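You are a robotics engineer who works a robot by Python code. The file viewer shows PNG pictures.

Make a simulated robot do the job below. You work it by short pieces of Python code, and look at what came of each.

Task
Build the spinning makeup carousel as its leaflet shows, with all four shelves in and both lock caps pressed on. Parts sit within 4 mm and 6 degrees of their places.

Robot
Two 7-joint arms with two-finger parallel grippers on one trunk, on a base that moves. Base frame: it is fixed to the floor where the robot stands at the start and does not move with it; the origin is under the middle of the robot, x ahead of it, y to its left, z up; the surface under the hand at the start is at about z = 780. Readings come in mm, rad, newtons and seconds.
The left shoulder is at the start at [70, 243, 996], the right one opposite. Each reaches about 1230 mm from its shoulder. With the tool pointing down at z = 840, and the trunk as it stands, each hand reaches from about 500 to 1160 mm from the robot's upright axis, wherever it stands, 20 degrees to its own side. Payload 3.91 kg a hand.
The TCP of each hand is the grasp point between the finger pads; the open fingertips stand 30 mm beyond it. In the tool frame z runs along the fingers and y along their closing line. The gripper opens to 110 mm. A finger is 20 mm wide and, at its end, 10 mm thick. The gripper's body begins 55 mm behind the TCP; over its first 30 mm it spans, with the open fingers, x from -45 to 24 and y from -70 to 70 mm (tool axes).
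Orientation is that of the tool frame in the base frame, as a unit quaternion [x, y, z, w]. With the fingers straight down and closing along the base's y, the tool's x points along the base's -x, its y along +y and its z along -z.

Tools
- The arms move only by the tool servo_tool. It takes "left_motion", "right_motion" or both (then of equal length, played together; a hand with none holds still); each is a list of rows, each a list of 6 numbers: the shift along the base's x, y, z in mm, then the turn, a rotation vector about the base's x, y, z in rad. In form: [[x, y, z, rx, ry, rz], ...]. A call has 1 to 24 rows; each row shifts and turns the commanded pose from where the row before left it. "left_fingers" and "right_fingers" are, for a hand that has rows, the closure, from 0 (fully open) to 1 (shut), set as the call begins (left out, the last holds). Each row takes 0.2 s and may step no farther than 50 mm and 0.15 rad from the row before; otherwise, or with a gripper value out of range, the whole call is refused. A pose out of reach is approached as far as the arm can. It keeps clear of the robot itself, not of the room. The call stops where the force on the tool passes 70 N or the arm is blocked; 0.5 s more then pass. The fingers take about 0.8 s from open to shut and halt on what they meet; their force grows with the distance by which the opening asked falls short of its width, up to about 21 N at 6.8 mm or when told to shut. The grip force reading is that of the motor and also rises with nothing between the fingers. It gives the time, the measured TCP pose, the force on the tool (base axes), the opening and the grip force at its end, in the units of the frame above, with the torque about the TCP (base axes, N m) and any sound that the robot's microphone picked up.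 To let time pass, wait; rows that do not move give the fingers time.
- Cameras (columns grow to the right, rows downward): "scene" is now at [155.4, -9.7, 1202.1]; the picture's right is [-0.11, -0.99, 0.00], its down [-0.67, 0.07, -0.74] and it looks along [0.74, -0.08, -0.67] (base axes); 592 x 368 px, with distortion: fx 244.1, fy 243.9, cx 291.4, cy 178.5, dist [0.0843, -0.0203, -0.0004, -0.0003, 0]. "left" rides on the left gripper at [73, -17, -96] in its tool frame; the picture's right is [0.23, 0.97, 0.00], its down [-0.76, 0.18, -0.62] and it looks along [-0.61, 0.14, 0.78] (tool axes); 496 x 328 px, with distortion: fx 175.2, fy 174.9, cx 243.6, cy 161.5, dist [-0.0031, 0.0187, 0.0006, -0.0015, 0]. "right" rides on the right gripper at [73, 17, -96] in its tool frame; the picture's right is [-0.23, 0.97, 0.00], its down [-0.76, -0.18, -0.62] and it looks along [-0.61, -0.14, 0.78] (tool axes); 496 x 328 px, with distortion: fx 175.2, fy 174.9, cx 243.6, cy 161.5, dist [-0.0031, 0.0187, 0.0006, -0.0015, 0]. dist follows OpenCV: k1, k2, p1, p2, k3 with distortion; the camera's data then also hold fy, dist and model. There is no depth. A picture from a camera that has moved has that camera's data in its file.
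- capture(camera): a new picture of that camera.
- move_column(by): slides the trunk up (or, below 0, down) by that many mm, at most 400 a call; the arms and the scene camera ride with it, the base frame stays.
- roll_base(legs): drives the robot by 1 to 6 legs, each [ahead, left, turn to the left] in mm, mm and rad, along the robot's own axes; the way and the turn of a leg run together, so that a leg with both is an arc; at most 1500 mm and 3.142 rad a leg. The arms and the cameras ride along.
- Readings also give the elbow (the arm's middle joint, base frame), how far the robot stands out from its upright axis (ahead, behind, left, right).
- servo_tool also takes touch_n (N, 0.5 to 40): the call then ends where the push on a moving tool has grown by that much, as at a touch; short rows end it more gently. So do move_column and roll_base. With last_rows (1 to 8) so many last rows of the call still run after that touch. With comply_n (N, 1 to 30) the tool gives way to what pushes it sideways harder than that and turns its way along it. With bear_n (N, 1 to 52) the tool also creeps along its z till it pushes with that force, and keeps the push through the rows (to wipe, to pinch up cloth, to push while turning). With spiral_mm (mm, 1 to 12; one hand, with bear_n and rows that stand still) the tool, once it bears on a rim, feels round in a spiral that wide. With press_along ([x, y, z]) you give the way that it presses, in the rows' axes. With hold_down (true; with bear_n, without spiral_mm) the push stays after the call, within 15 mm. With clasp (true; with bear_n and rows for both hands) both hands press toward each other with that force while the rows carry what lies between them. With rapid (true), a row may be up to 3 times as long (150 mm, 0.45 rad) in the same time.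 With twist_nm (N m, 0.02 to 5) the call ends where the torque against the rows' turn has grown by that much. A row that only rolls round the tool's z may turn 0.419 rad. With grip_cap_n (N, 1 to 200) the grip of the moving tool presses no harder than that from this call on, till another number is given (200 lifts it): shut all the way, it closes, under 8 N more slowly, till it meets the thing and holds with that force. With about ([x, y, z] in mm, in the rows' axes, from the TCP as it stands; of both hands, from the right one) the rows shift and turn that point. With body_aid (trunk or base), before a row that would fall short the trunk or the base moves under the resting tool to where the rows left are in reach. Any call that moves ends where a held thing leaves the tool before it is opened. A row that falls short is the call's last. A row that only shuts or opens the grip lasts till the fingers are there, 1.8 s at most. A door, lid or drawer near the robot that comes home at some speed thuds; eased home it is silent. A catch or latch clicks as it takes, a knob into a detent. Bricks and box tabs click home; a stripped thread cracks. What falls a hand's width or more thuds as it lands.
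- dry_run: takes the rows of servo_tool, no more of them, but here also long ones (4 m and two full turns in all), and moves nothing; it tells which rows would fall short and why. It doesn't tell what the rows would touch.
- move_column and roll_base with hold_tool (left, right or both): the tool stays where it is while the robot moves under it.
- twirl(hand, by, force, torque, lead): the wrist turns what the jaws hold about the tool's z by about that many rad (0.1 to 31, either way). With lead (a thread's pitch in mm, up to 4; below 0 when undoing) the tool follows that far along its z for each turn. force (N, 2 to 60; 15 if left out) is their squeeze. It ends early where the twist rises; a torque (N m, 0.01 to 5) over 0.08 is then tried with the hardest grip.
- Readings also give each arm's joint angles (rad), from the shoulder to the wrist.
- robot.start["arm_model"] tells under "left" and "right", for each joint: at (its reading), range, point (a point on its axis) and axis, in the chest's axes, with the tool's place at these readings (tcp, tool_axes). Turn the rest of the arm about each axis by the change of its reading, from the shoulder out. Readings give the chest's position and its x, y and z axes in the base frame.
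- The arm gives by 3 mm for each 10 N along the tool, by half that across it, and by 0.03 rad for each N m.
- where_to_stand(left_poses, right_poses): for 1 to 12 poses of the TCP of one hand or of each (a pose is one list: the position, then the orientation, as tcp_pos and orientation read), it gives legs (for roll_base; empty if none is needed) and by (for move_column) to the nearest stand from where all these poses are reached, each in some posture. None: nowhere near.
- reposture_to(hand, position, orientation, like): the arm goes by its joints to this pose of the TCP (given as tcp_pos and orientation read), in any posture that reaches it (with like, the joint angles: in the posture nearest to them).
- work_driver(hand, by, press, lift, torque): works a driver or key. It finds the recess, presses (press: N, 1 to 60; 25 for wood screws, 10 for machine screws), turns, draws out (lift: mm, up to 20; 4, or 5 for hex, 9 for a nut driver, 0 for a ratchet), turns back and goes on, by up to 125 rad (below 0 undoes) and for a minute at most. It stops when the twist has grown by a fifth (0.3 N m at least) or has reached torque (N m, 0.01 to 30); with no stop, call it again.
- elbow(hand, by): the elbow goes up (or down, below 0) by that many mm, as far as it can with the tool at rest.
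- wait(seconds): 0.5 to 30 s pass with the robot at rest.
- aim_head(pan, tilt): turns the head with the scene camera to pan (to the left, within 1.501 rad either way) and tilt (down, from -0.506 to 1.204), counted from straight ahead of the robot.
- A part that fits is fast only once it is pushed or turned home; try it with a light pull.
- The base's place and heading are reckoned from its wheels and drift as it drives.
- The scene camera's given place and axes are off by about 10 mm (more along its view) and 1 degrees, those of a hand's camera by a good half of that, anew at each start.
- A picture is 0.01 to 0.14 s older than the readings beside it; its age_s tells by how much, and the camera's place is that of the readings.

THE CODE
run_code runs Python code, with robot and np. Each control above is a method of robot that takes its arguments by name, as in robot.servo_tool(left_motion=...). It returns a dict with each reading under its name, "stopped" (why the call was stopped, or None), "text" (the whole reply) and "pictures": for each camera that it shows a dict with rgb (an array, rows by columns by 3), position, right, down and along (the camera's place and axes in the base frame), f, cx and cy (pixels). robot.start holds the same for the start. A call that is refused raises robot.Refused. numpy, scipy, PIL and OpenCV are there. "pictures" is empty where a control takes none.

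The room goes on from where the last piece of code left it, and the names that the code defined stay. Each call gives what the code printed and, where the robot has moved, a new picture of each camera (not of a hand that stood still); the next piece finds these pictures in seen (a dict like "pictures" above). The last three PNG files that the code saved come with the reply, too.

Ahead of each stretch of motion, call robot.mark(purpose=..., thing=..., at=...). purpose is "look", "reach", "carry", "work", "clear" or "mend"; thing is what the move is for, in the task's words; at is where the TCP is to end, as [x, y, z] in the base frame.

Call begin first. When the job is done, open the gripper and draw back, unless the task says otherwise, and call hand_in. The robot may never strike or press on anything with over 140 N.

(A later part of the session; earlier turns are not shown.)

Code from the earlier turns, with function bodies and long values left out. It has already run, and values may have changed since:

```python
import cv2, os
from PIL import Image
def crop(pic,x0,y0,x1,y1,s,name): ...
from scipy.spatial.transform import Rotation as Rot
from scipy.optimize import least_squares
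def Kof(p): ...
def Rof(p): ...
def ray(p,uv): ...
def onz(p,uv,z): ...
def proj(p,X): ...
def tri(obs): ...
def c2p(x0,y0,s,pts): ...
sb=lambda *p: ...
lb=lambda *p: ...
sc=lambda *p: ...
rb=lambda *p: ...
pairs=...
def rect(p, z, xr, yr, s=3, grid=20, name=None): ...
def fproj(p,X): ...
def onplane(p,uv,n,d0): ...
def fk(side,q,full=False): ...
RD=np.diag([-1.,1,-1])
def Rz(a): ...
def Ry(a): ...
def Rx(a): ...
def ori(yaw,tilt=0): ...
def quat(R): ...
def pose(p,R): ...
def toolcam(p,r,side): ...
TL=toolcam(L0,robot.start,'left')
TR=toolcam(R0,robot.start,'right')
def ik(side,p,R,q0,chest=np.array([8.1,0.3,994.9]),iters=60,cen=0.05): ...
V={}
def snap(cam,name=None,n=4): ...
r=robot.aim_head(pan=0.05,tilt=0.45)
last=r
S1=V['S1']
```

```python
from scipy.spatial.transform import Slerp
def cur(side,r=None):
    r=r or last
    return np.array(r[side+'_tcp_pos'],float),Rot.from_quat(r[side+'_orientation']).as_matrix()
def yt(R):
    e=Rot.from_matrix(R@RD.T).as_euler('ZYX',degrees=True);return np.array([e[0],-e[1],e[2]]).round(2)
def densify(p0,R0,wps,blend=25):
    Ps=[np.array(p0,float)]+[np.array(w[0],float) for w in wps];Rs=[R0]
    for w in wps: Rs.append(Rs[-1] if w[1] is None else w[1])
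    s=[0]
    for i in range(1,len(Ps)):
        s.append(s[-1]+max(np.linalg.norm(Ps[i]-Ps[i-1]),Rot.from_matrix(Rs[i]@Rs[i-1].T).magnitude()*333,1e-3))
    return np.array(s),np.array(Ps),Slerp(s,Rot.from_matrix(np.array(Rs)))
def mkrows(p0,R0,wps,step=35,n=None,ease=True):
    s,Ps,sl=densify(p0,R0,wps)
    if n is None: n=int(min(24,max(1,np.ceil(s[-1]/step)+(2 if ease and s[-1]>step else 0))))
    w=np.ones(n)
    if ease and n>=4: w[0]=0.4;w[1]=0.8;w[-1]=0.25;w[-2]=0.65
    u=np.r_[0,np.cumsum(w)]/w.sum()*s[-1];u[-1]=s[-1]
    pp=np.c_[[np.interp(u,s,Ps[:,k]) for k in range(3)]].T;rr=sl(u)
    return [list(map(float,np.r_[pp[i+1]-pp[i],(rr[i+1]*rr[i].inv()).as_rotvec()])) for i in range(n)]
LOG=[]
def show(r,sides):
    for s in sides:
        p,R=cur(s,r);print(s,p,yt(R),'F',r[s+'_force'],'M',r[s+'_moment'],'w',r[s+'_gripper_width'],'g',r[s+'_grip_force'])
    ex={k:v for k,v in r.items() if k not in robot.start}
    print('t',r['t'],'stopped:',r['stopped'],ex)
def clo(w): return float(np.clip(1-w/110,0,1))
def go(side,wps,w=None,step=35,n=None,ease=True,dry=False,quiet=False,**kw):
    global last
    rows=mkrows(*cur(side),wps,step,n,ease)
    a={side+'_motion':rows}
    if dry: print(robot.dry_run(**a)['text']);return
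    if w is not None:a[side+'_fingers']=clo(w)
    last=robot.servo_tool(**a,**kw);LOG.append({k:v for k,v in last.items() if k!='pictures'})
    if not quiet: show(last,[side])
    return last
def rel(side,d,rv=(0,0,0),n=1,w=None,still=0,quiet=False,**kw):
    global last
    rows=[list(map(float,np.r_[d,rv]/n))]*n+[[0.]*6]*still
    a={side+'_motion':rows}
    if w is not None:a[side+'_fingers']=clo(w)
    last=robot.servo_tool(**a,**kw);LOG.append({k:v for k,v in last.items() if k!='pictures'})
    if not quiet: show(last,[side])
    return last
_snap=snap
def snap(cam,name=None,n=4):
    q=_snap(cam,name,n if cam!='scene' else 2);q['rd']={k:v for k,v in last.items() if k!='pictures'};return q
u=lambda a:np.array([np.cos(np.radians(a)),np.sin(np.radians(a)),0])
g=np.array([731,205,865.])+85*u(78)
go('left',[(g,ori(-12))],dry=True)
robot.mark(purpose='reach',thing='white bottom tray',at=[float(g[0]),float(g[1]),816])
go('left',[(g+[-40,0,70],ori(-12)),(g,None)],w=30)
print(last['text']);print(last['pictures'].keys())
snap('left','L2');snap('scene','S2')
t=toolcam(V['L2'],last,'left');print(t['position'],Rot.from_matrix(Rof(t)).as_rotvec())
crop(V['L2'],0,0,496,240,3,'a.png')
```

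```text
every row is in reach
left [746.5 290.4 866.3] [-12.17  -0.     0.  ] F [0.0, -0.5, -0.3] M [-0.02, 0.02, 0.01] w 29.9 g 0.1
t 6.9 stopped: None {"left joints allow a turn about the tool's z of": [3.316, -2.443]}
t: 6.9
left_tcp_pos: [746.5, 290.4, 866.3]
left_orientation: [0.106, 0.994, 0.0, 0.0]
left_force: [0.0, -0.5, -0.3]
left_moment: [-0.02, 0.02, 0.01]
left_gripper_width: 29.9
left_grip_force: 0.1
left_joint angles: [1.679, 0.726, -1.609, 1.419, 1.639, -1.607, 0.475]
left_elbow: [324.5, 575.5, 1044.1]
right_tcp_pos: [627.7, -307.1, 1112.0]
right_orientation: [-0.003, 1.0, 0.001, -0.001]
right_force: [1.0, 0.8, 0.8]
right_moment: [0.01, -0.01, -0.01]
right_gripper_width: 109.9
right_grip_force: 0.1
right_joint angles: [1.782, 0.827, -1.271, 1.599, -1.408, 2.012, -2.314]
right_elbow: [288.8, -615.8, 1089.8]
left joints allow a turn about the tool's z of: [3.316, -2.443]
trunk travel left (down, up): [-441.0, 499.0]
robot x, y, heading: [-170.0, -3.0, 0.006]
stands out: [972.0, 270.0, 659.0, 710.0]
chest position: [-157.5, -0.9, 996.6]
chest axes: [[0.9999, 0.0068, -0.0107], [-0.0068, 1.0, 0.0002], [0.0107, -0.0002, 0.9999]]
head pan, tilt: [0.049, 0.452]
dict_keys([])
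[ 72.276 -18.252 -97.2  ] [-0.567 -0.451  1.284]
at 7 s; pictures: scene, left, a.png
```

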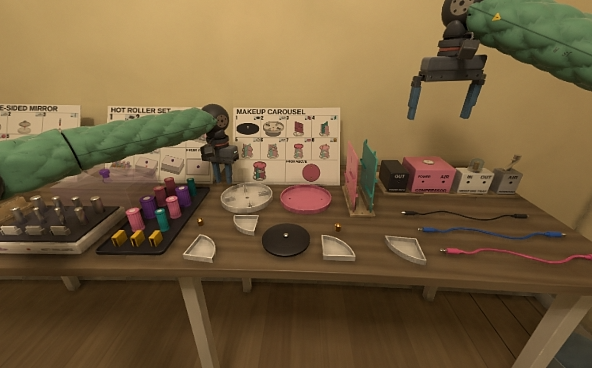

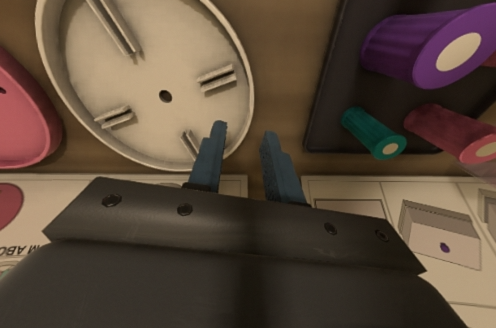

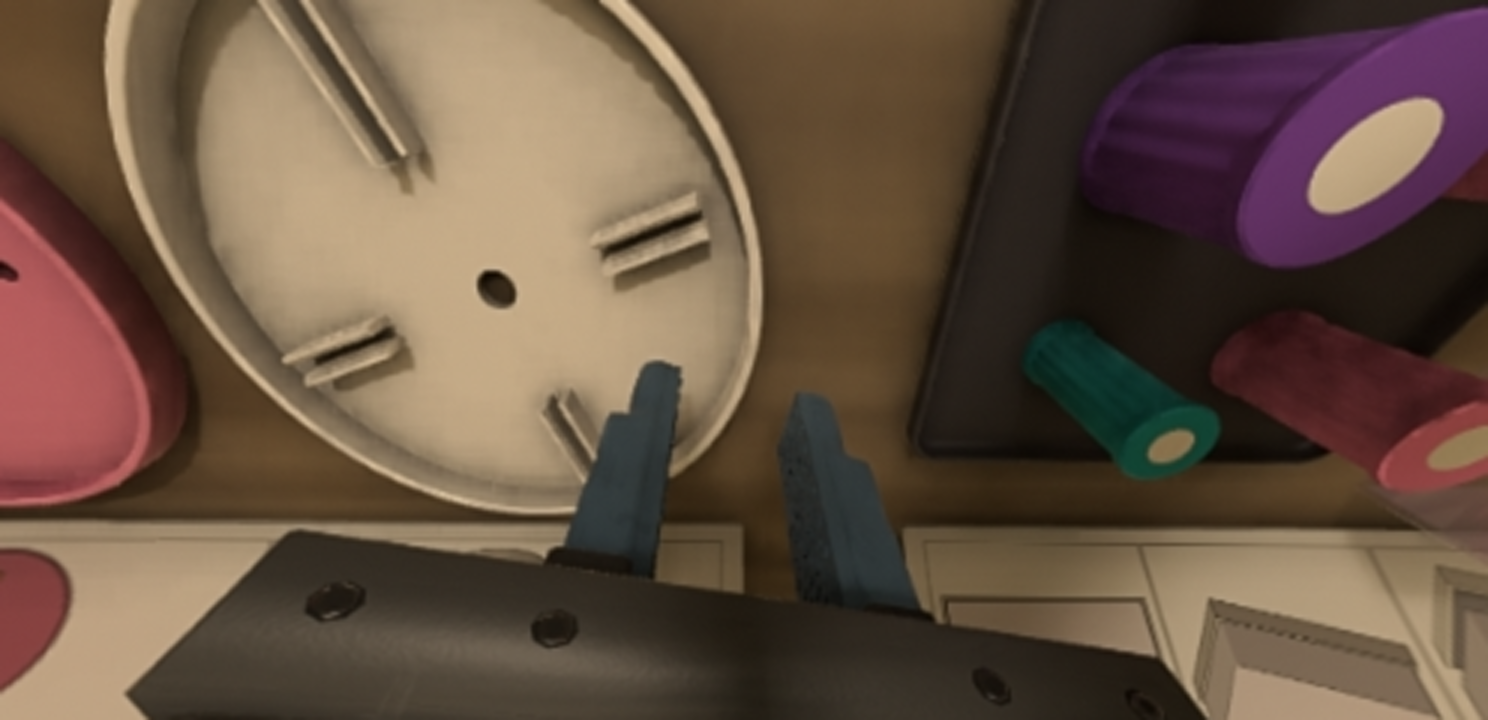

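```python
OBS={}
def add(view,x0,y0,s,d,sig=0.3):
    for k,a in d.items(): OBS[(view,k)]=(c2p(x0,y0,s,a),sig)
add('S0',95,60,4,{k:a for k,(a,b) in pairs.items() if k not in('capL','capR','leafL','leafR')})
add('L0',0,0,5,{k:b for k,(a,b) in pairs.items() if k not in('capL','capR','leafL','leafR')})
add('S0',95,60,4,{'shA_apex':(47,769),'shA_2':(224,770),'shC_apex':(792,676),'shC_1':(777,564),'shC_2':(940,657),'shD_apex':(1203,532),'shD_1':(1063,533),'shD_2':(1250,637),'pin':(602,588),'groll':(41,319),'leafc':(704,231),'knob':(85,237)},0.4)
add('S0',300,60,10,{'pinkfar':(150,142),'greenfar':(343,130),'pegfar':(374,106),'pegnear':(497,288),'pinknear':(288,415),'greennear':(523,398),'screw':(343,1059),'rackNR':(492,1080),'rackNL':(203,1093),'rackFL':(93,727),'pinkslot':(203,266)})
add('L0',0,0,5,{'groll':(1345,765),'knob':(1317,914),'screw':(26,201),'proll':(1387,660)})
add('R0',270,0,6,{'pinkfar':(632,440),'greenfar':(370,503),'pegfar':(408,370),'lcapA':(718,347),'lcapB':(775,442),'lx1':(967,746),'lT1':(1240,403),'lT2':(1074,206)})
add('L1',0,20,5,{'shC_2':(155,78),'shC_apex':(398,148),'shC_1':(454,338),'pin':(673,372),'shA_2':(1058,272),'shA_apex':(1209,336),'shA_far':(1157,479),'shB_1':(1008,601),'trayhole':(973,737),'groll':(1259,870),'proll':(1285,801),'screw':(237,493),'rackNR':(137,461),'rackNL':(320,494),'pinkslot':(24,871),'pinkfar':(128,984)})
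add('R1',266,0,6,{'rackNR':(130,343),'rackNL':(353,288),'screw':(238,346),'pinknear':(629,464),'greennear':(378,518),'pegnear':(394,659),'pinkslot':(559,797),'tophL':(889,435),'lcapA':(617,790),'lcapB':(656,878),'lT1':(971,891),'lT2':(866,709),'greenfar':(339,1050),'pegfar':(361,1016)})
add('S1',175,130,6,{'trayhole':(433,405),'tophL':(690,411),'tophR':(880,415),'shB_apex':(503,513),'shB_1':(353,511),'shB_2':(479,606),'shA_far':(152,625),'shA_apex':(50,745),'shA_2':(229,768),'shC_apex':(889,752),'shC_1':(880,630),'shC_2':(1083,755),'shD_apex':(1449,651),'shD_1':(1260,633),'shD_2':(1508,780),'pin':(666,627),'groll':(95,294),'leafc':(818,256),'knob':(140,219),'lT1':(665,179),'lT2':(662,314),'lx1':(821,45),'lcapA':(818,289),'lcapB':(819,224),'screw':(1124,497),'pegfar':(1148,58),'pegnear':(1200,131),'pinkfar':(1046,66)},0.35)
add('L2',0,0,3,{'trayhole':(497,288),'groll':(1171,446),'proll':(1376,155)})
# tool-frame points seen by hand cams: (cam, xyz, uv)
TOBS=[('left',(10,-55,30),c2p(0,0,5,(873,558))),('left',(-10,-55,30),c2p(0,0,5,(873,672))),('left',(10,55,30),c2p(0,80,3,(931,183))),
('left',(10,15,30),c2p(0,0,3,(797,394))),('left',(10,-15,30),c2p(0,0,3,(681,367))),
('right',(10,55,30),c2p(270,0,6,(222,648))),('right',(-10,55,30),c2p(270,0,6,(222,782))),('right',(10,-55,30),c2p(0,80,3,(515,175))),('right',(-10,-55,30),c2p(0,80,3,(544,226)))]
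MNT={'left':(np.array([73.3,-17.1,-95.9]),Rot.from_rotvec([-0.567,-0.450,1.286]).as_matrix()),'right':(np.array([72.8,17.,-95.7]),Rot.from_rotvec([-0.479,-0.603,1.721]).as_matrix())}
CAL={c:np.zeros(6) for c in('scene','left','right')}
def setpose(p,pos,R):
    q=dict(p);q['position']=pos;q['right'],q['down'],q['along']=R.T;return q
def cal(p,c=None):
    c=CAL[p['cam']] if c is None else c
    R=Rof(p);return setpose(p,p['position']+R@c[:3],R@cv2.Rodrigues(c[3:]/1000)[0])
def tcam(side,c=None):
    p=V['L1' if side=='left' else 'R1'];return cal(setpose(p,*MNT[side]),c)
def tcpof(p):
    t,Rm=MNT[p['cam']];R=Rof(p)@Rm.T;return p['position']-R@t,R
PT={};EXTRA=[]
def BA(verbose=True):
    names=sorted({k for v,k in OBS if sum(1 for v2,k2 in OBS if k2==k)>1});views=sorted({v for v,k in OBS})
    X0=[PT[k] if k in PT else tri([(V[v],o[0]) for (v,kk),o in OBS.items() if kk==k])[0] for k in names]
    byv={v:[(names.index(k),o[0],o[1]) for (vv,k),o in OBS.items() if vv==v and k in names] for v in views}
    def unpack(x): return {'scene':x[:6],'left':x[6:12],'right':x[12:18]},x[18:21],x[21:].reshape(-1,3)
    def res(x,det=False):
        C,b,X=unpack(x);out=[];D={}
        for v in views:
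            if not byv[v]: continue
            p=cal(V[v],C[V[v]['cam']])
            if v in('S0','L0','R0'):
                Rb=Rz(np.degrees(b[2]/1000));p=setpose(p,Rb@p['position']+[b[0],b[1],0],Rb@Rof(p))
            i=[a[0] for a in byv[v]];e=fproj(p,X[i])-np.array([a[1] for a in byv[v]]);D[v]=e
            out.append((e/np.array([a[2] for a in byv[v]])[:,None]).ravel())
        for j,(s,xyz,uv) in enumerate(TOBS):
            e=fproj(tcam(s,C[s]),xyz)[0]-uv;out.append(e/0.8);D['T%d'%j]=e
        out+=[C['scene']/[6,6,10,12,12,12],C['left']/[3.5,3.5,5,7,7,7],C['right']/[3.5,3.5,5,7,7,7],b/[5,5,8]]
        Pd=dict(zip(names,X))
        for f in EXTRA: out.append(np.atleast_1d(f(Pd,C)))
        return D if det else np.concatenate(out)
    x0=np.r_[CAL['scene'],CAL['left'],CAL['right'],0,0,0,np.ravel(X0)]
    s=least_squares(res,x0,loss='soft_l1',f_scale=2,max_nfev=30)
    C,b,X=unpack(s.x);sd=np.sqrt(np.diag(np.linalg.inv(s.jac.T@s.jac)))
    CAL.update(C);PT.update(dict(zip(names,X)))
    print(C,b,'\nsd',sd[:21])
    D=res(s.x,True)
    for v in D:
        if v[0]=='T':print(v,D[v].round(1),end=' ')
        else: print(v,'rms',D[v].std().round(2),[(names[byv[v][i][0]],D[v][i].round(1)) for i in range(len(D[v])) if abs(D[v][i]).max()>0.7])
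    print()
    if verbose:
        for k,x,e in zip(names,X,sd[21:].reshape(-1,3)):print(k,x.round(1),e.round(1))
BA()
print(V['S1']['position'],V['S2']['position'],V['S1']['along'],V['S2']['along']);print(tcpof(V['L2'])[0],g)
```

```text
{'scene': array([-2.187,  1.89 , -0.631, -1.818, -3.641, 14.277]), 'left': array([-0.382,  0.821, -0.331,  0.462,  5.052,  1.588]), 'right': array([ 2.554,  1.592,  1.553, -8.464, 12.046,  1.76 ])} [ 1.848 -0.081  2.297] 
sd [1.712 1.465 0.85  1.958 2.134 1.364 0.401 0.381 0.905 1.219 1.406 1.569 0.572 0.619 0.806 3.144 2.642 1.782 0.429 0.728 1.034]
L0 rms 0.25 []
L1 rms 0.28 [('shA_2', array([-0.8,  0.4]))]
L2 rms 0.05 []
R0 rms 0.12 []
R1 rms 0.16 []
S0 rms 0.24 [('rackFL', array([ 0.3, -0.7]))]
S1 rms 0.27 [('shB_2', array([-0.2,  0.7])), ('pinkfar', array([-0.9, -0. ]))]
T0 [0.5 0.2] T1 [0.7 0.2] T2 [-0.8 -0.6] T3 [-1.4 -0.6] T4 [0.7 0.6] T5 [0.4 0. ] T6 [0.3 1. ] T7 [-1.2 -1.6] T8 [-0.1  0.3] 
greenfar [ 814.4 -189.8  967. ] [1.1 0.7 1.1]
greennear [ 650.4 -191.5  966.9] [0.7 0.6 1.1]
groll [749.9 407.6 847.1] [0.9 1.1 1.2]
knob [867.3 428.  842.7] [2.8 1.6 2.3]
lT1 [882.9  83.2 868.3] [1.6 1.4 1.6]
lT2 [840.5  84.6 793.1] [1.7 1.4 1.9]
lcapA [849.4 -16.3 806.9] [1.6 1.2 1.7]
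lcapB [870.5 -16.3 844.1] [1.6 1.2 1.7]
leafc [876.8 -16.  817.2] [31.3  1.3 15.9]
lx1 [926.4 -16.4 945. ] [1.6 1.4 1.5]
pegfar [ 786.2 -190.6  981.2] [1.  0.6 1. ]
pegnear [ 677.7 -190.8  979.7] [0.8 0.6 1.1]
pin [521.6  58.6 797.3] [1.1 0.9 1.5]
pinkfar [ 814.  -137.6  966.9] [1.  0.7 1. ]
pinknear [ 651.3 -140.3  966.2] [0.7 0.7 1.1]
pinkslot [ 733.9 -138.4  965.4] [0.9 0.6 1. ]
proll [685.4 407.7 846.6] [0.6 0.9 1.1]
rackFL [ 826.3 -133.9  786.4] [2.  1.5 2.1]
rackNL [ 639.6 -132.6  784.1] [1.  0.9 1.4]
rackNR [ 639.3 -208.2  784.6] [1.1 0.9 1.5]
screw [ 648.7 -171.2  785.9] [1.1 0.8 1.3]
shA_2 [437.  229.1 790.6] [1.  1.  1.9]
shA_apex [445.6 303.8 795.1] [0.9 0.9 1.6]
shA_far [522.8 293.5 792.9] [0.8 0.7 1.4]
shB_1 [614.  225.  795.2] [1.  0.7 1.5]
shB_2 [539.  147.6 791.1] [0.8 0.7 1.4]
shB_apex [614.7 148.1 792.5] [1.  0.7 1.4]
shC_1 [531.7 -38.7 791.9] [1.1 1.  1.5]
shC_2 [ 456.7 -114.7  791.5] [0.9 1.2 1.4]
shC_apex [456.  -38.  790.6] [0.9 1.  1.4]
shD_1 [ 536.  -206.1  792.1] [6.6 3.2 6.2]
shD_2 [ 448.3 -272.1  797.2] [3.8 3.  4.2]
shD_apex [ 521.1 -279.4  798.7] [5.7 3.7 5.4]
tophL [732.   60.1 783.3] [1.3 0.8 1.5]
tophR [732.3 -50.3 782.7] [1.4 1.  1.5]
trayhole [732.1 210.7 785.1] [0.6 0.6 1.2]
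[  -0.5    6.3 1229.5] [   1.5    5.6 1229.8] [ 0.894  0.05  -0.445] [ 0.893  0.051 -0.446]
[747.334 289.035 867.659] [748.672 288.143 865.   ]
at 7 s; pictures: none, as the robot has not moved
```

```python
from scipy.ndimage import map_coordinates, gaussian_filter
def circ(c,r,a0=0,a1=360,n=72,R=np.eye(3)):
    a=np.radians(np.linspace(a0,a1,n));return np.array(c)+np.c_[r*np.cos(a),r*np.sin(a),0*a]@R.T
def seg(a,b,n=12): return np.linspace(np.array(a,float),np.array(b,float),n)
def overlay(p,curves,box=None,s=4,name='a.png',pts=None,col=(0,255,255),gain=1.0):
    H,W=p['rgb'].shape[:2];x0,y0,x1,y1=box or (0,0,W,H)
    im=cv2.resize(np.clip(p['rgb'][y0:y1,x0:x1]*gain,0,255).astype(np.uint8),None,fx=s,fy=s,interpolation=cv2.INTER_CUBIC);ov=im.copy()
    for c in curves:
        uv=(fproj(p,c)-[x0,y0]+0.5)*s-0.5
        if len(uv)==1: cv2.drawMarker(ov,tuple(int(round(v)) for v in uv[0]),col,cv2.MARKER_CROSS,10,1)
        else: cv2.polylines(ov,[np.round(np.clip(uv,-1e5,1e5)*16).astype(np.int32)],False,col,1,cv2.LINE_AA,4)
    if pts is not None:
        for q in (np.array(pts).reshape(-1,2)-[x0,y0]+0.5)*s-0.5: cv2.circle(ov,(int(round(q[0])),int(round(q[1]))),2,(0,0,255),-1)
    im=cv2.addWeighted(im,0.3,ov,0.7,0)
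    if name: Image.fromarray(im).save(name)
    return im
def C(n):
    p=cal(V[n])
    if n in('S0','L0','R0'):
        Rb=Rz(np.degrees(BOFF[2]/1000));p=setpose(p,Rb@p['position']+[BOFF[0],BOFF[1],0],Rb@Rof(p))
    return p
BOFF=[1.85,-0.08,2.3]
ims=[rect(C(n),802,(630,835),(110,315),3.4,20) for n in('L2','L0','S0','R1')]
Image.fromarray(np.vstack([np.hstack(ims[:2]),np.hstack(ims[2:])])).save('a.png')
crop(V['L2'],80,0,260,140,8,'b.png')
```

```text
at 7 s; pictures: a.png, b.png
```

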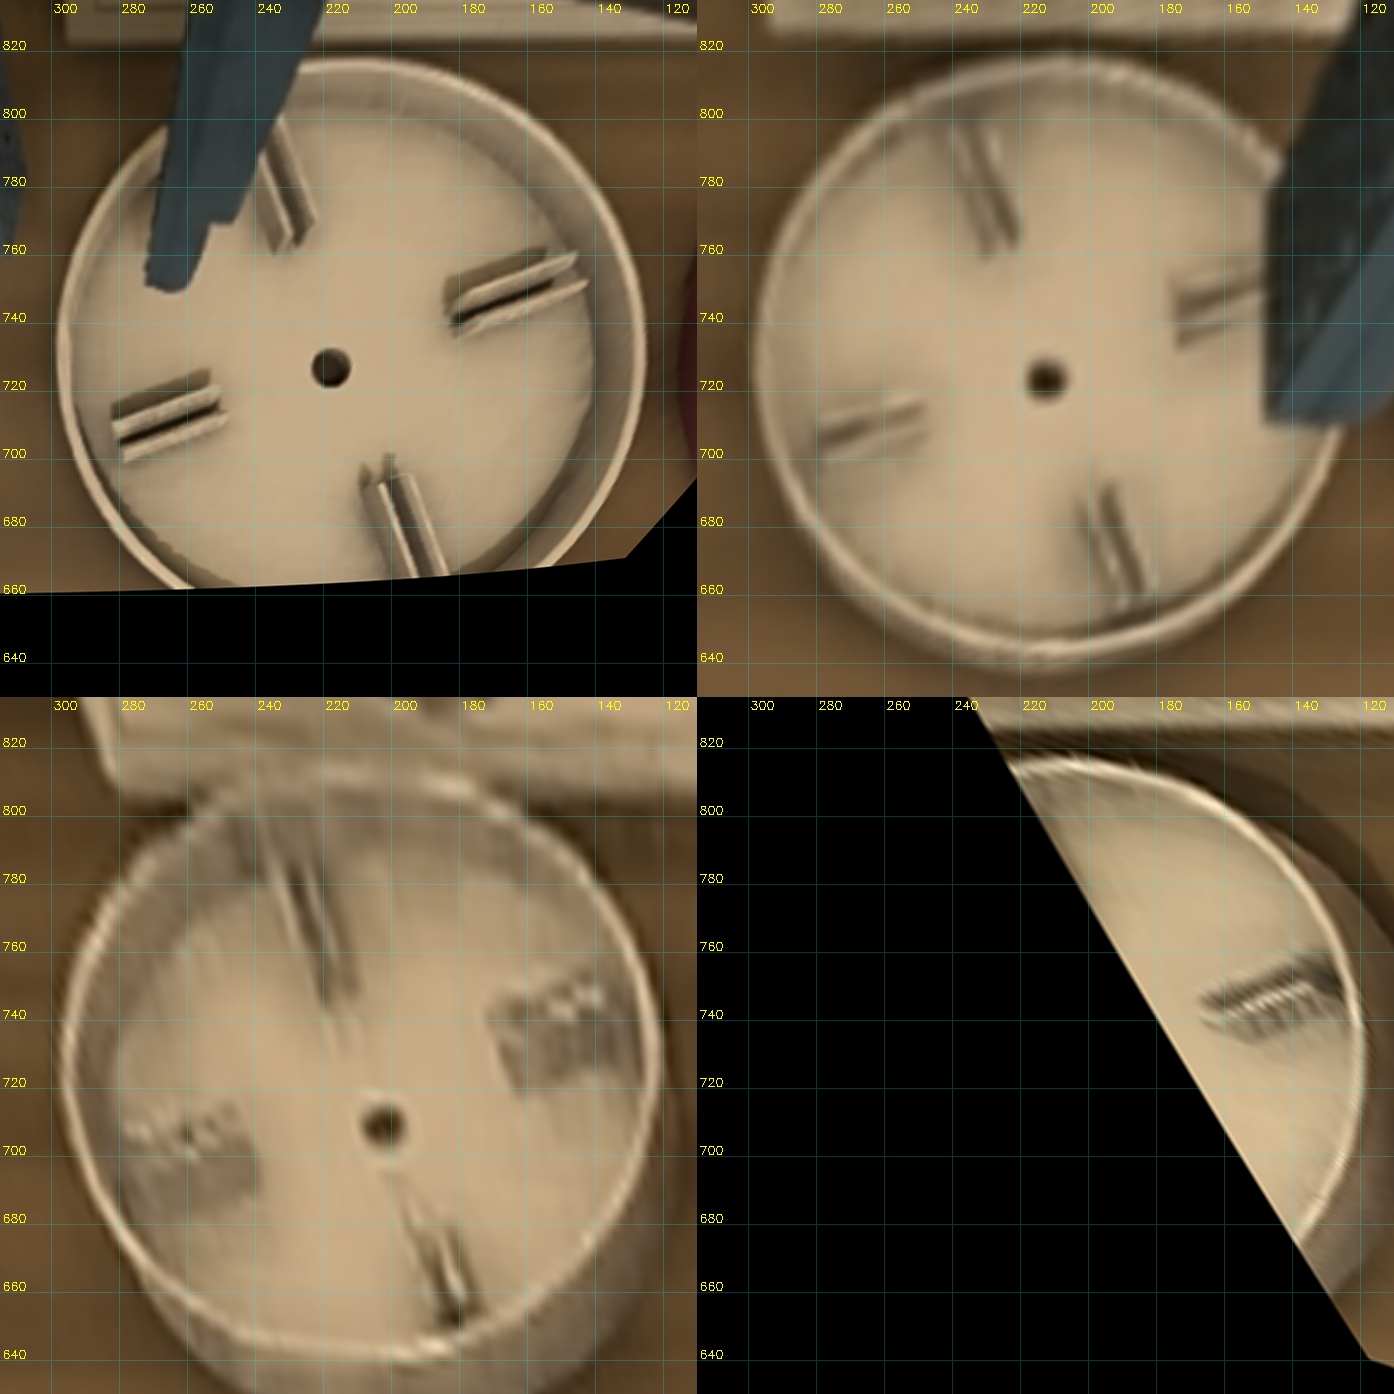

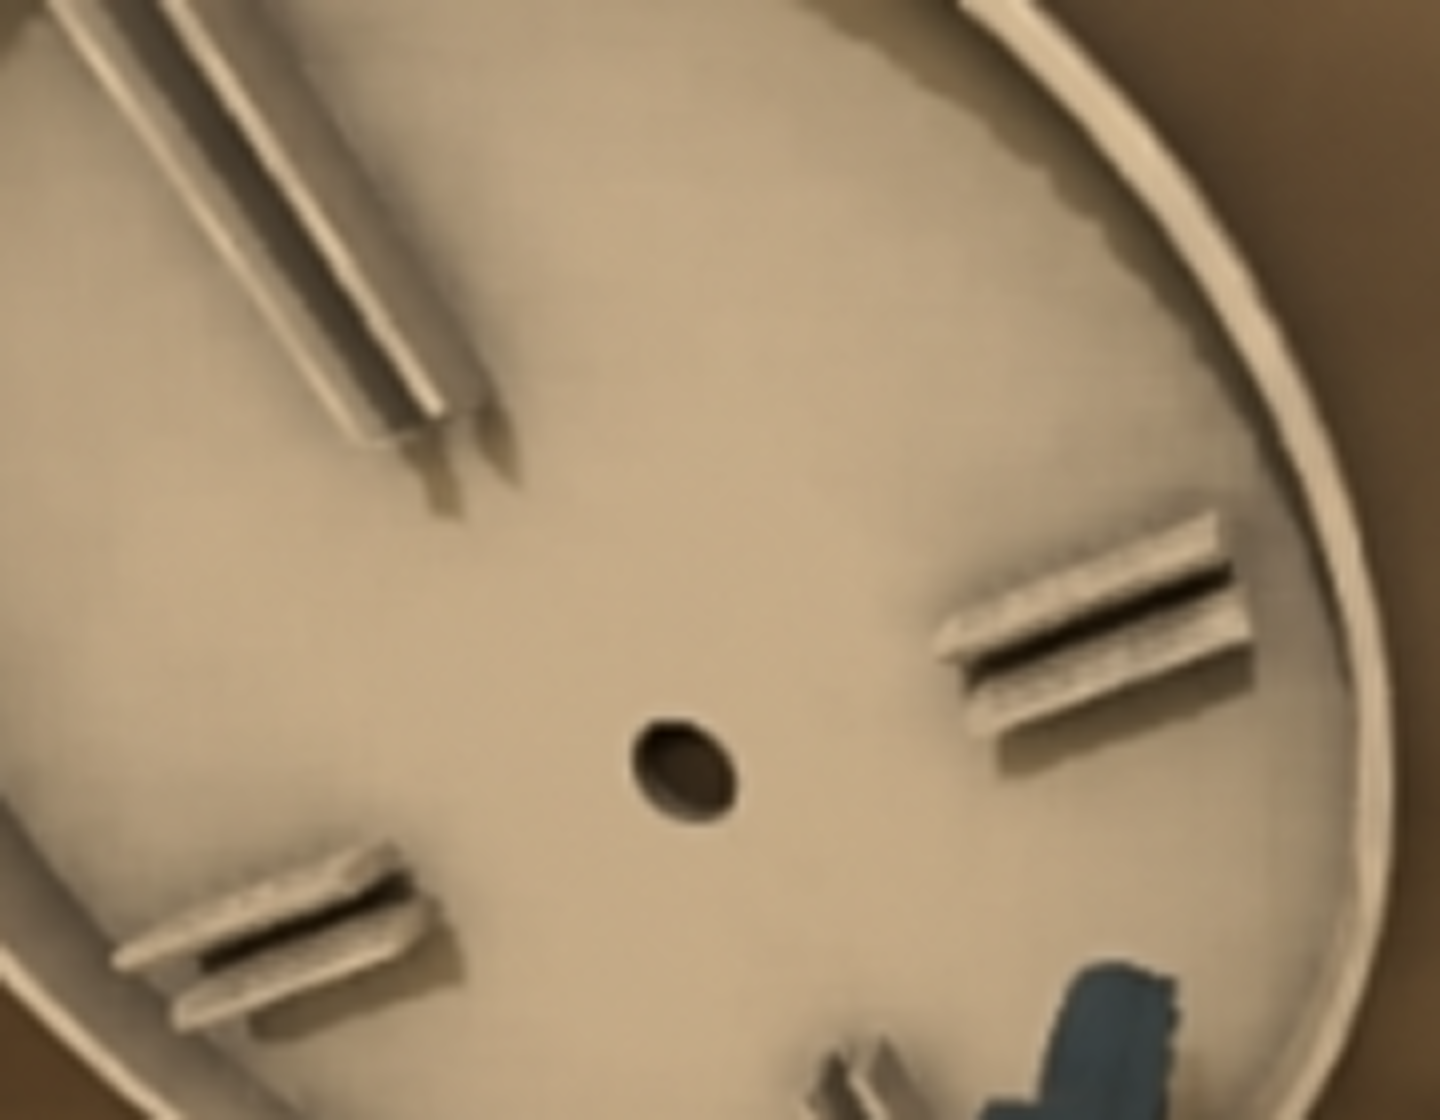

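```python
def findedges(p,X,pol,rng,ch=None,thr=4):
    uv=fproj(p,X);t=np.gradient(uv,axis=0);t/=np.linalg.norm(t,axis=1,keepdims=True)+1e-9;n=np.c_[-t[:,1],t[:,0]]
    im=p['rgb'].astype(float);g=im@np.array(ch if ch is not None else [.3,.5,.2])
    s=np.arange(-rng-1,rng+1.01,0.1);q=uv[:,None]+s[None,:,None]*n[:,None]
    pr=map_coordinates(g,[q[...,1],q[...,0]],order=3,mode='nearest')
    if pol in('r','d'):
        d=pr[:,10:-10]-0.5*(pr[:,20:]+pr[:,:-20]);d=d*(2 if pol=='r' else -2)
    else:
        d=(pr[:,15:-5]-pr[:,5:-15]);d=abs(d) if pol==0 else d*pol
    s=s[10:-10];i=d.argmax(1);m=d.max(1);e=uv+s[i][:,None]*n
    H,W=g.shape
    ok=(m>thr)&(i>0)&(i<len(s)-1)&(e[:,0]>2)&(e[:,0]<W-3)&(e[:,1]>2)&(e[:,1]<H-3)
    bl=cv2.dilate(((im[...,2]>im[...,0]+3)&(im[...,2]>im[...,1]-6)).astype(np.uint8),np.ones((7,7)))
    if p['cam']!='scene':
        poly={'left':[(95,174),(385,214),(432,272),(496,328),(0,328),(38,230)],'right':[(88,208),(382,168),(436,222),(496,328),(0,328),(42,272)]}[p['cam']]
        cv2.fillPoly(bl,[np.array(poly,np.int32)],1)
    for b in p.get('mask',[]): cv2.fillPoly(bl,[np.array(b,np.int32)],1)
    ei=np.clip(np.round(e).astype(int),0,[W-1,H-1]);ok&=bl[ei[:,1],ei[:,0]]==0
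    return e,n,ok
def fit(model,x0,sig,spec,rngs=(4,2.5,1.5),pts=(),thr=4):
    x=np.array(x0,float);x0=x.copy();sig=np.array(sig,float)
    for rng in rngs:
        M=model(x);E=[findedges(s[0],M[s[1]],s[2],rng,s[3] if len(s)>3 else None,thr) for s in spec]
        def res(x,det=False):
            M=model(x);o=[((fproj(s[0],M[s[1]])-e)*n).sum(1)[ok]/0.3 for s,(e,n,ok) in zip(spec,E)]
            o+=[(fproj(p,M[k])[0]-uv)/sg for p,k,uv,sg in pts]
            return o if det else np.concatenate(o+[np.repeat((x-x0)/sig/4,16)])
        r=least_squares(res,x,loss='cauchy',f_scale=1.5,x_scale=np.minimum(sig,1));x=r.x
    print('fit',x.round(2),'sd',np.sqrt(np.diag(np.linalg.inv(r.jac.T@r.jac))).round(2))
    print('  ',[(s[1],len(o),round(float(np.median(o))*.3,2),round(float(np.median(abs(o)))*.3,2)) for s,o in zip(list(spec)+list(pts),res(x,True)) if len(o)])
    fit.E=E;fit.spec=spec;return x
def fitpts(p): return np.concatenate([e[ok] for s,(e,n,ok) in zip(fit.spec,fit.E) if s[0] is p])
def mtray(x):
    cx,cy,zf,zr,ro,ri,rh=x
    return {'o':circ((cx,cy,zr),ro,n=120),'i':circ((cx,cy,zr),ri,n=120),'h':circ((cx,cy,zf),rh,n=30)}
l2,l0,l1,r1=C('L2'),C('L0'),C('L1'),C('R1')
x=fit(mtray,[732,211,784,800,87,84,6],[5,5,5,5,3,3,2],[(l2,'o',-1),(l2,'i',1),(l2,'h',1),(l0,'h',1)])
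overlay(l2,mtray(x).values(),(20,0,280,190),5,'a.png',fitpts(l2))
for z in (797,800):
  q=onz(l2,c2p(80,0,8,[(112,962),(175,1028),(1215,512),(1253,643),(936,640),(970,736),(362,443),(440,412),(55,0),(170,0)]),z);print(q)
  d=(q[2]+q[3]-q[0]-q[1])/2;print(np.degrees(np.arctan2(d[1],d[0])),np.linalg.norm(d),q[:4].mean(0))
```

```text
fit [733.26 209.7  783.23 797.19  89.2   85.75   6.31] sd [0.31 0.39 0.91 0.84 0.45 0.43 0.06]
   [('o', 81, -0.0, 0.2), ('i', 82, -0.01, 0.1), ('h', 30, -0.1, 0.1), ('h', 30, 0.27, 0.27)]
[[754.38  137.808 797.   ]
 [763.547 141.014 797.   ]
 [700.055 278.338 797.   ]
 [712.842 282.257 797.   ]
 [713.328 247.123 797.   ]
 [723.607 249.511 797.   ]
 [696.357 191.901 797.   ]
 [693.379 200.71  797.   ]
 [665.589 180.418 797.   ]
 [664.902 189.874 797.   ]]
110.44266242922615 150.35543864168415 [732.706 209.854 797.   ]
[[752.91  140.492 800.   ]
 [761.913 143.64  800.   ]
 [699.56  278.501 800.   ]
 [712.118 282.35  800.   ]
 [712.595 247.846 800.   ]
 [722.69  250.191 800.   ]
 [695.928 193.614 800.   ]
 [693.004 202.265 800.   ]
 [665.712 182.337 800.   ]
 [665.037 191.624 800.   ]]
110.4426624292262 147.65882873599514 [731.625 211.246 800.   ]
at 7 s; pictures: a.png
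```

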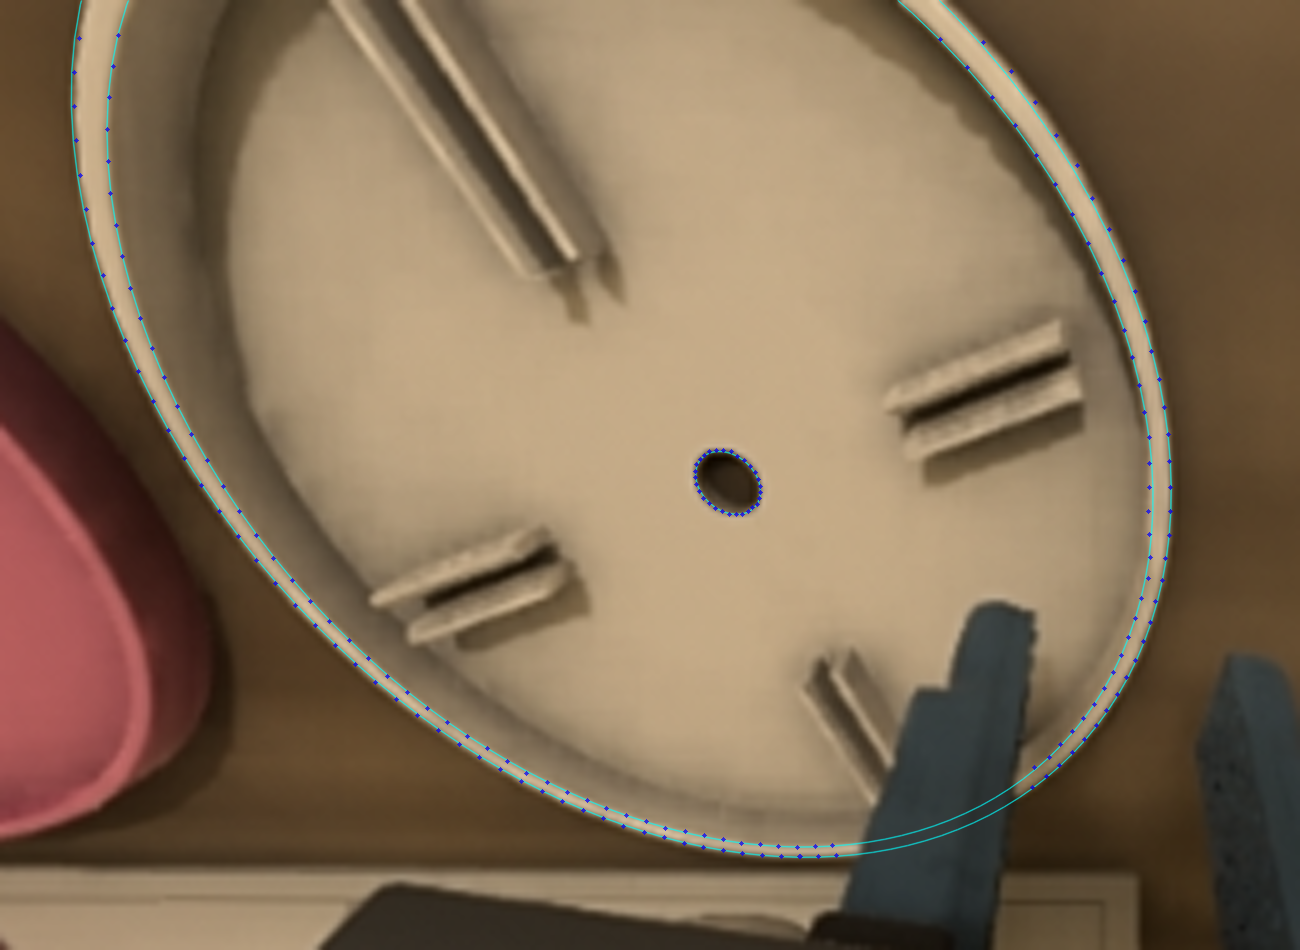

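```python
MLOG={'left':[],'right':[]}
def look(side,name,n=4):
    q=snap(side,name,n);t=toolcam(q,last,side);MLOG[side].append(np.r_[t['position'],Rot.from_matrix(Rof(t)).as_rotvec()])
    p,R=tcpof(q);print(name,'tcp by cam',p.round(1),yt(R),'| read',cur(side)[0]);return C(name)
g=np.array([733.1,209.9,818.])+87*u(78)
go('left',[(g+[0,0,25],ori(-12)),(g,None)],step=20,w=24)
l3=look('left','L3')
x=fit(mtray,[733,210,783.5,797.5,89,85.7,6.3],[5,5,5,5,3,3,2],[(l2,'o',-1),(l2,'i',1),(l2,'h',1),(l3,'o',-1),(l3,'i',1),(l3,'h',1)])
overlay(l3,mtray(x).values(),(0,0,330,220),4,'a.png',fitpts(l3))
look('right','R2');print(V['R1']['position'],V['R2']['position'])
```

```text
left [750.9 293.4 817.6] [-11.48  -0.     0.  ] F [-0.5, -0.2, 0.5] M [0.0, 0.04, 0.02] w 24.0 g 0.1
t 8.3 stopped: None {"left joints allow a turn about the tool's z of": [3.316, -2.443]}
L3 tcp by cam [752.3 293.2 817.5] [-11.7   -0.11   0.03] | read [750.9 293.4 817.6]
fit [734.02 208.74 781.03 795.1   90.32  86.82   6.47] sd [0.91 1.16 2.71 2.5  1.34 1.29 0.11]
   [('o', 81, -0.0, 0.2), ('i', 82, -0.01, 0.11), ('h', 30, -0.0, 0.08), ('o', 4, -0.04, 0.75)]
R2 tcp by cam [ 630.6 -306.2 1110.7] [ 0.24 -0.06 -0.  ] | read [ 627.9 -307.2 1111.8]
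[ 557.7 -290.3 1207.1] [ 557.8 -289.5 1206.5]
at 8 s; pictures: scene, left, a.png
```

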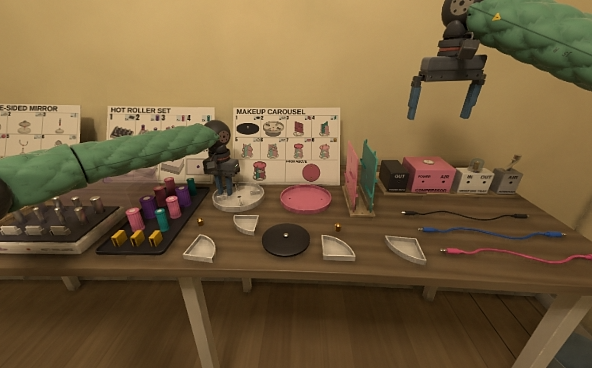

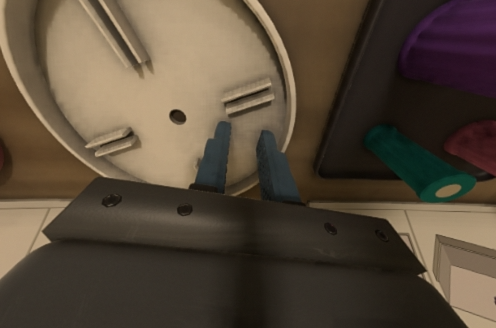

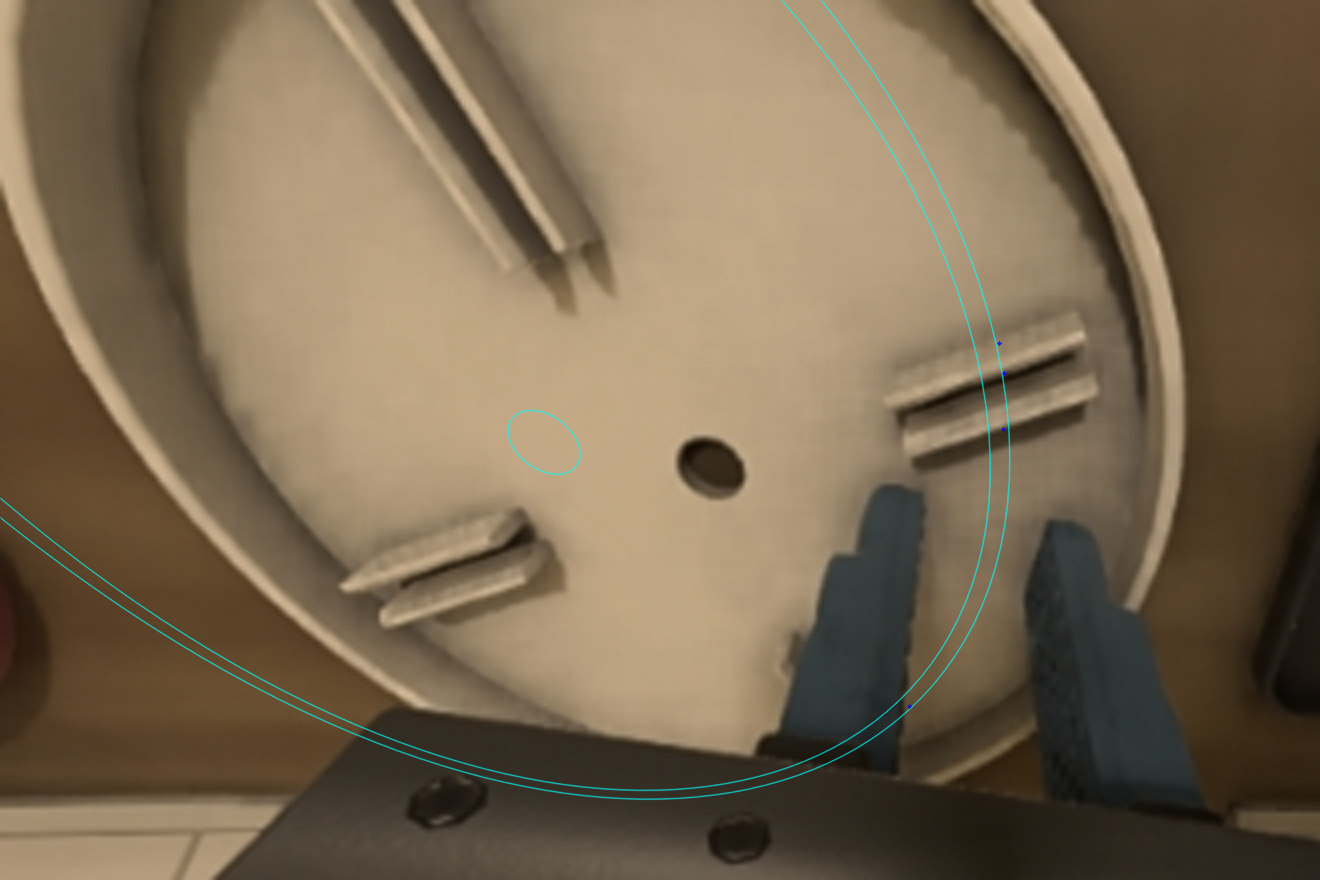

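```python
print(last['text'][:200], [k for k in last])
s3=snap('scene','S3')
h=onz(l3,c2p(0,0,4,(711,467)),783.5);print(h)
x=fit(mtray,[h[0],h[1],783.5,797.5,89,85.7,6.3],[5,5,5,5,.05,1,1],[(l3,'o',-1),(l3,'i',1),(l3,'h',1)])
overlay(l3,mtray(x).values(),(0,0,496,240),3,'a.png',fitpts(l3))
q=onz(l3,c2p(0,0,4,[(340,587),(380,625),(1077,312),(1096,378)]),x[3]-1);print(q)
d=(q[2]+q[3]-q[0]-q[1])/2;print(np.degrees(np.arctan2(d[1],d[0])),np.linalg.norm(d),q[:4].mean(0))
a=V['S2']['rgb'][100:280,90:440];b=s3['rgb'][100:280,90:440]
crop(np.vstack([a,b]),0,0,350,360,3.5,'b.png')
```

```text
t: 8.3
left_tcp_pos: [750.9, 293.4, 817.6]
left_orientation: [0.1, 0.995, 0.0, 0.0]
left_force: [-0.5, -0.2, 0.5]
left_moment: [0.0, 0.04, 0.02]
left_gripper_width: 24.0
left_grip_force: 0.1
left_join ['stopped', 'text', 't', 'left_tcp_pos', 'left_orientation', 'left_force', 'left_moment', 'left_gripper_width', 'left_grip_force', 'left_joint angles', 'left_elbow', 'right_tcp_pos', 'right_orientation', 'right_force', 'right_moment', 'right_gripper_width', 'right_grip_force', 'right_joint angles', 'right_elbow', "left joints allow a turn about the tool's z of", 'trunk travel left (down, up)', 'robot x, y, heading', 'stands out', 'chest position', 'chest axes', 'head pan, tilt', 'pictures']
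[737.023 241.021 783.5  ]
fit [737.55 240.91 783.38 797.19  89.    85.57   6.47] sd [0.06 0.04 0.17 0.09 0.05 0.07 0.05]
   [('o', 46, -0.01, 0.2), ('i', 51, -0.07, 0.21), ('h', 30, -0.0, 0.09)]
[[758.839 168.142 796.192]
 [768.13  171.082 796.192]
 [703.935 308.019 796.192]
 [713.891 312.338 796.192]]
111.21744055314382 150.78779286476 [736.199 239.895 796.192]
at 8 s; pictures: a.png, b.png
```

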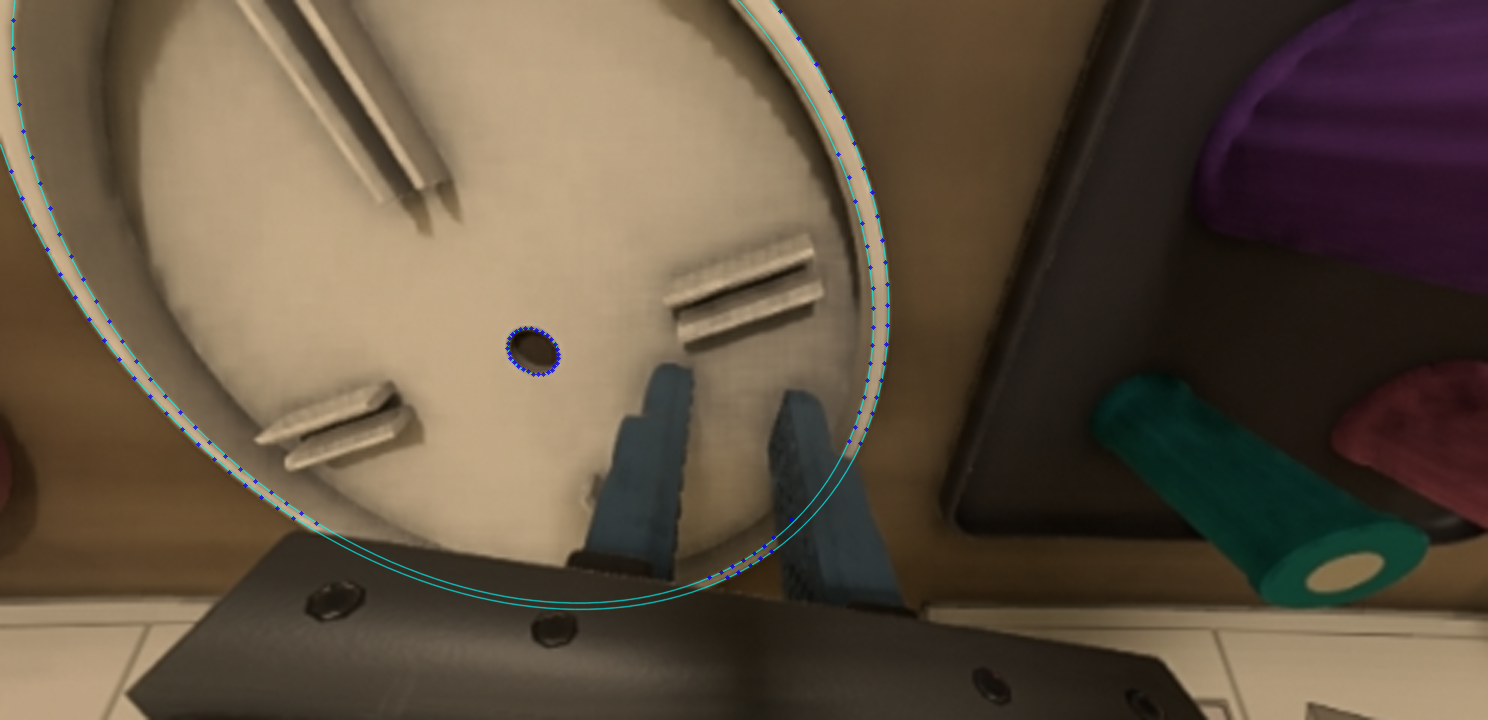

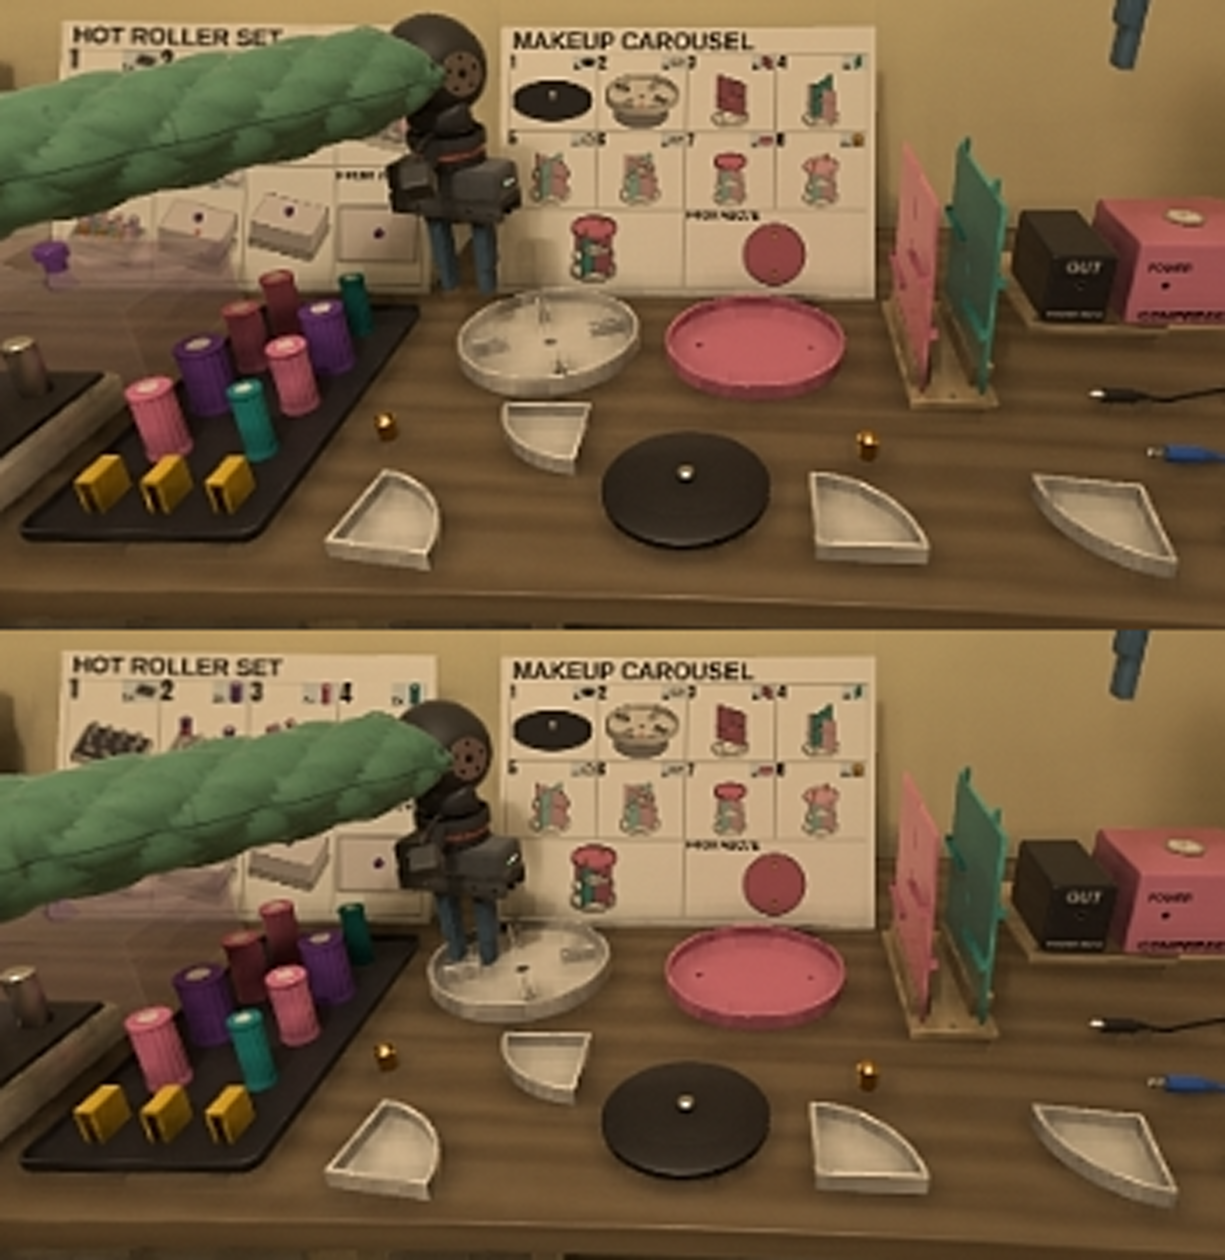

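```python
rd=cur
def cur(side,r=None):
    if r is not None: return rd(side,r)
    p=dict(robot.capture(camera=side)['pictures'][side]);p['cam']=side;return tcpof(p)
def look(side,name,n=4):
    q=snap(side,name,n);t=toolcam(q,last,side);MLOG[side].append(np.r_[t['position'],Rot.from_matrix(Rof(t)).as_rotvec()])
    p,R=tcpof(q);print(name,'tcp by cam',p.round(1),yt(R),'| read',rd(side)[0]);return C(name)
def mark(p,t,at): robot.mark(purpose=p,thing=t,at=[round(float(a),1) for a in at])
g=np.array([737.3,240.8,816.])+87*u(78);p0=cur('left')[0]
mark('mend','white bottom tray',g)
go('left',[(p0+[0,0,17],ori(-12)),((p0+g)/2+[0,0,23],None),(g+[0,0,20],None),(g,None)],step=10)
l4=look('left','L4')
x=fit(mtray,x,[5,5,5,5,.05,1,1],[(l4,'o',-1),(l4,'i',1),(l4,'h',1)])
overlay(l4,mtray(x).values(),(0,0,496,240),3,'a.png',fitpts(l4))
```

```text
left [753.7 326.  816.3] [-12.06  -0.23  -0.02] F [-0.5, -0.1, -0.5] M [0.01, 0.03, -0.01] w 24.0 g 0.0
t 10.7 stopped: None {"left joints allow a turn about the tool's z of": [3.316, -2.618]}
L4 tcp by cam [754.9 325.3 817.5] [-12.09  -0.23  -0.04] | read [753.7 326.  816.3]
fit [737.46 238.98 783.78 797.8   89.    85.63   6.52] sd [0.07 0.07 0.14 0.1  0.05 0.08 0.05]
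   [('o', 40, -0.06, 0.2), ('i', 37, 0.0, 0.1), ('h', 30, 0.01, 0.1)]
at 11 s; pictures: scene, left, a.png
```

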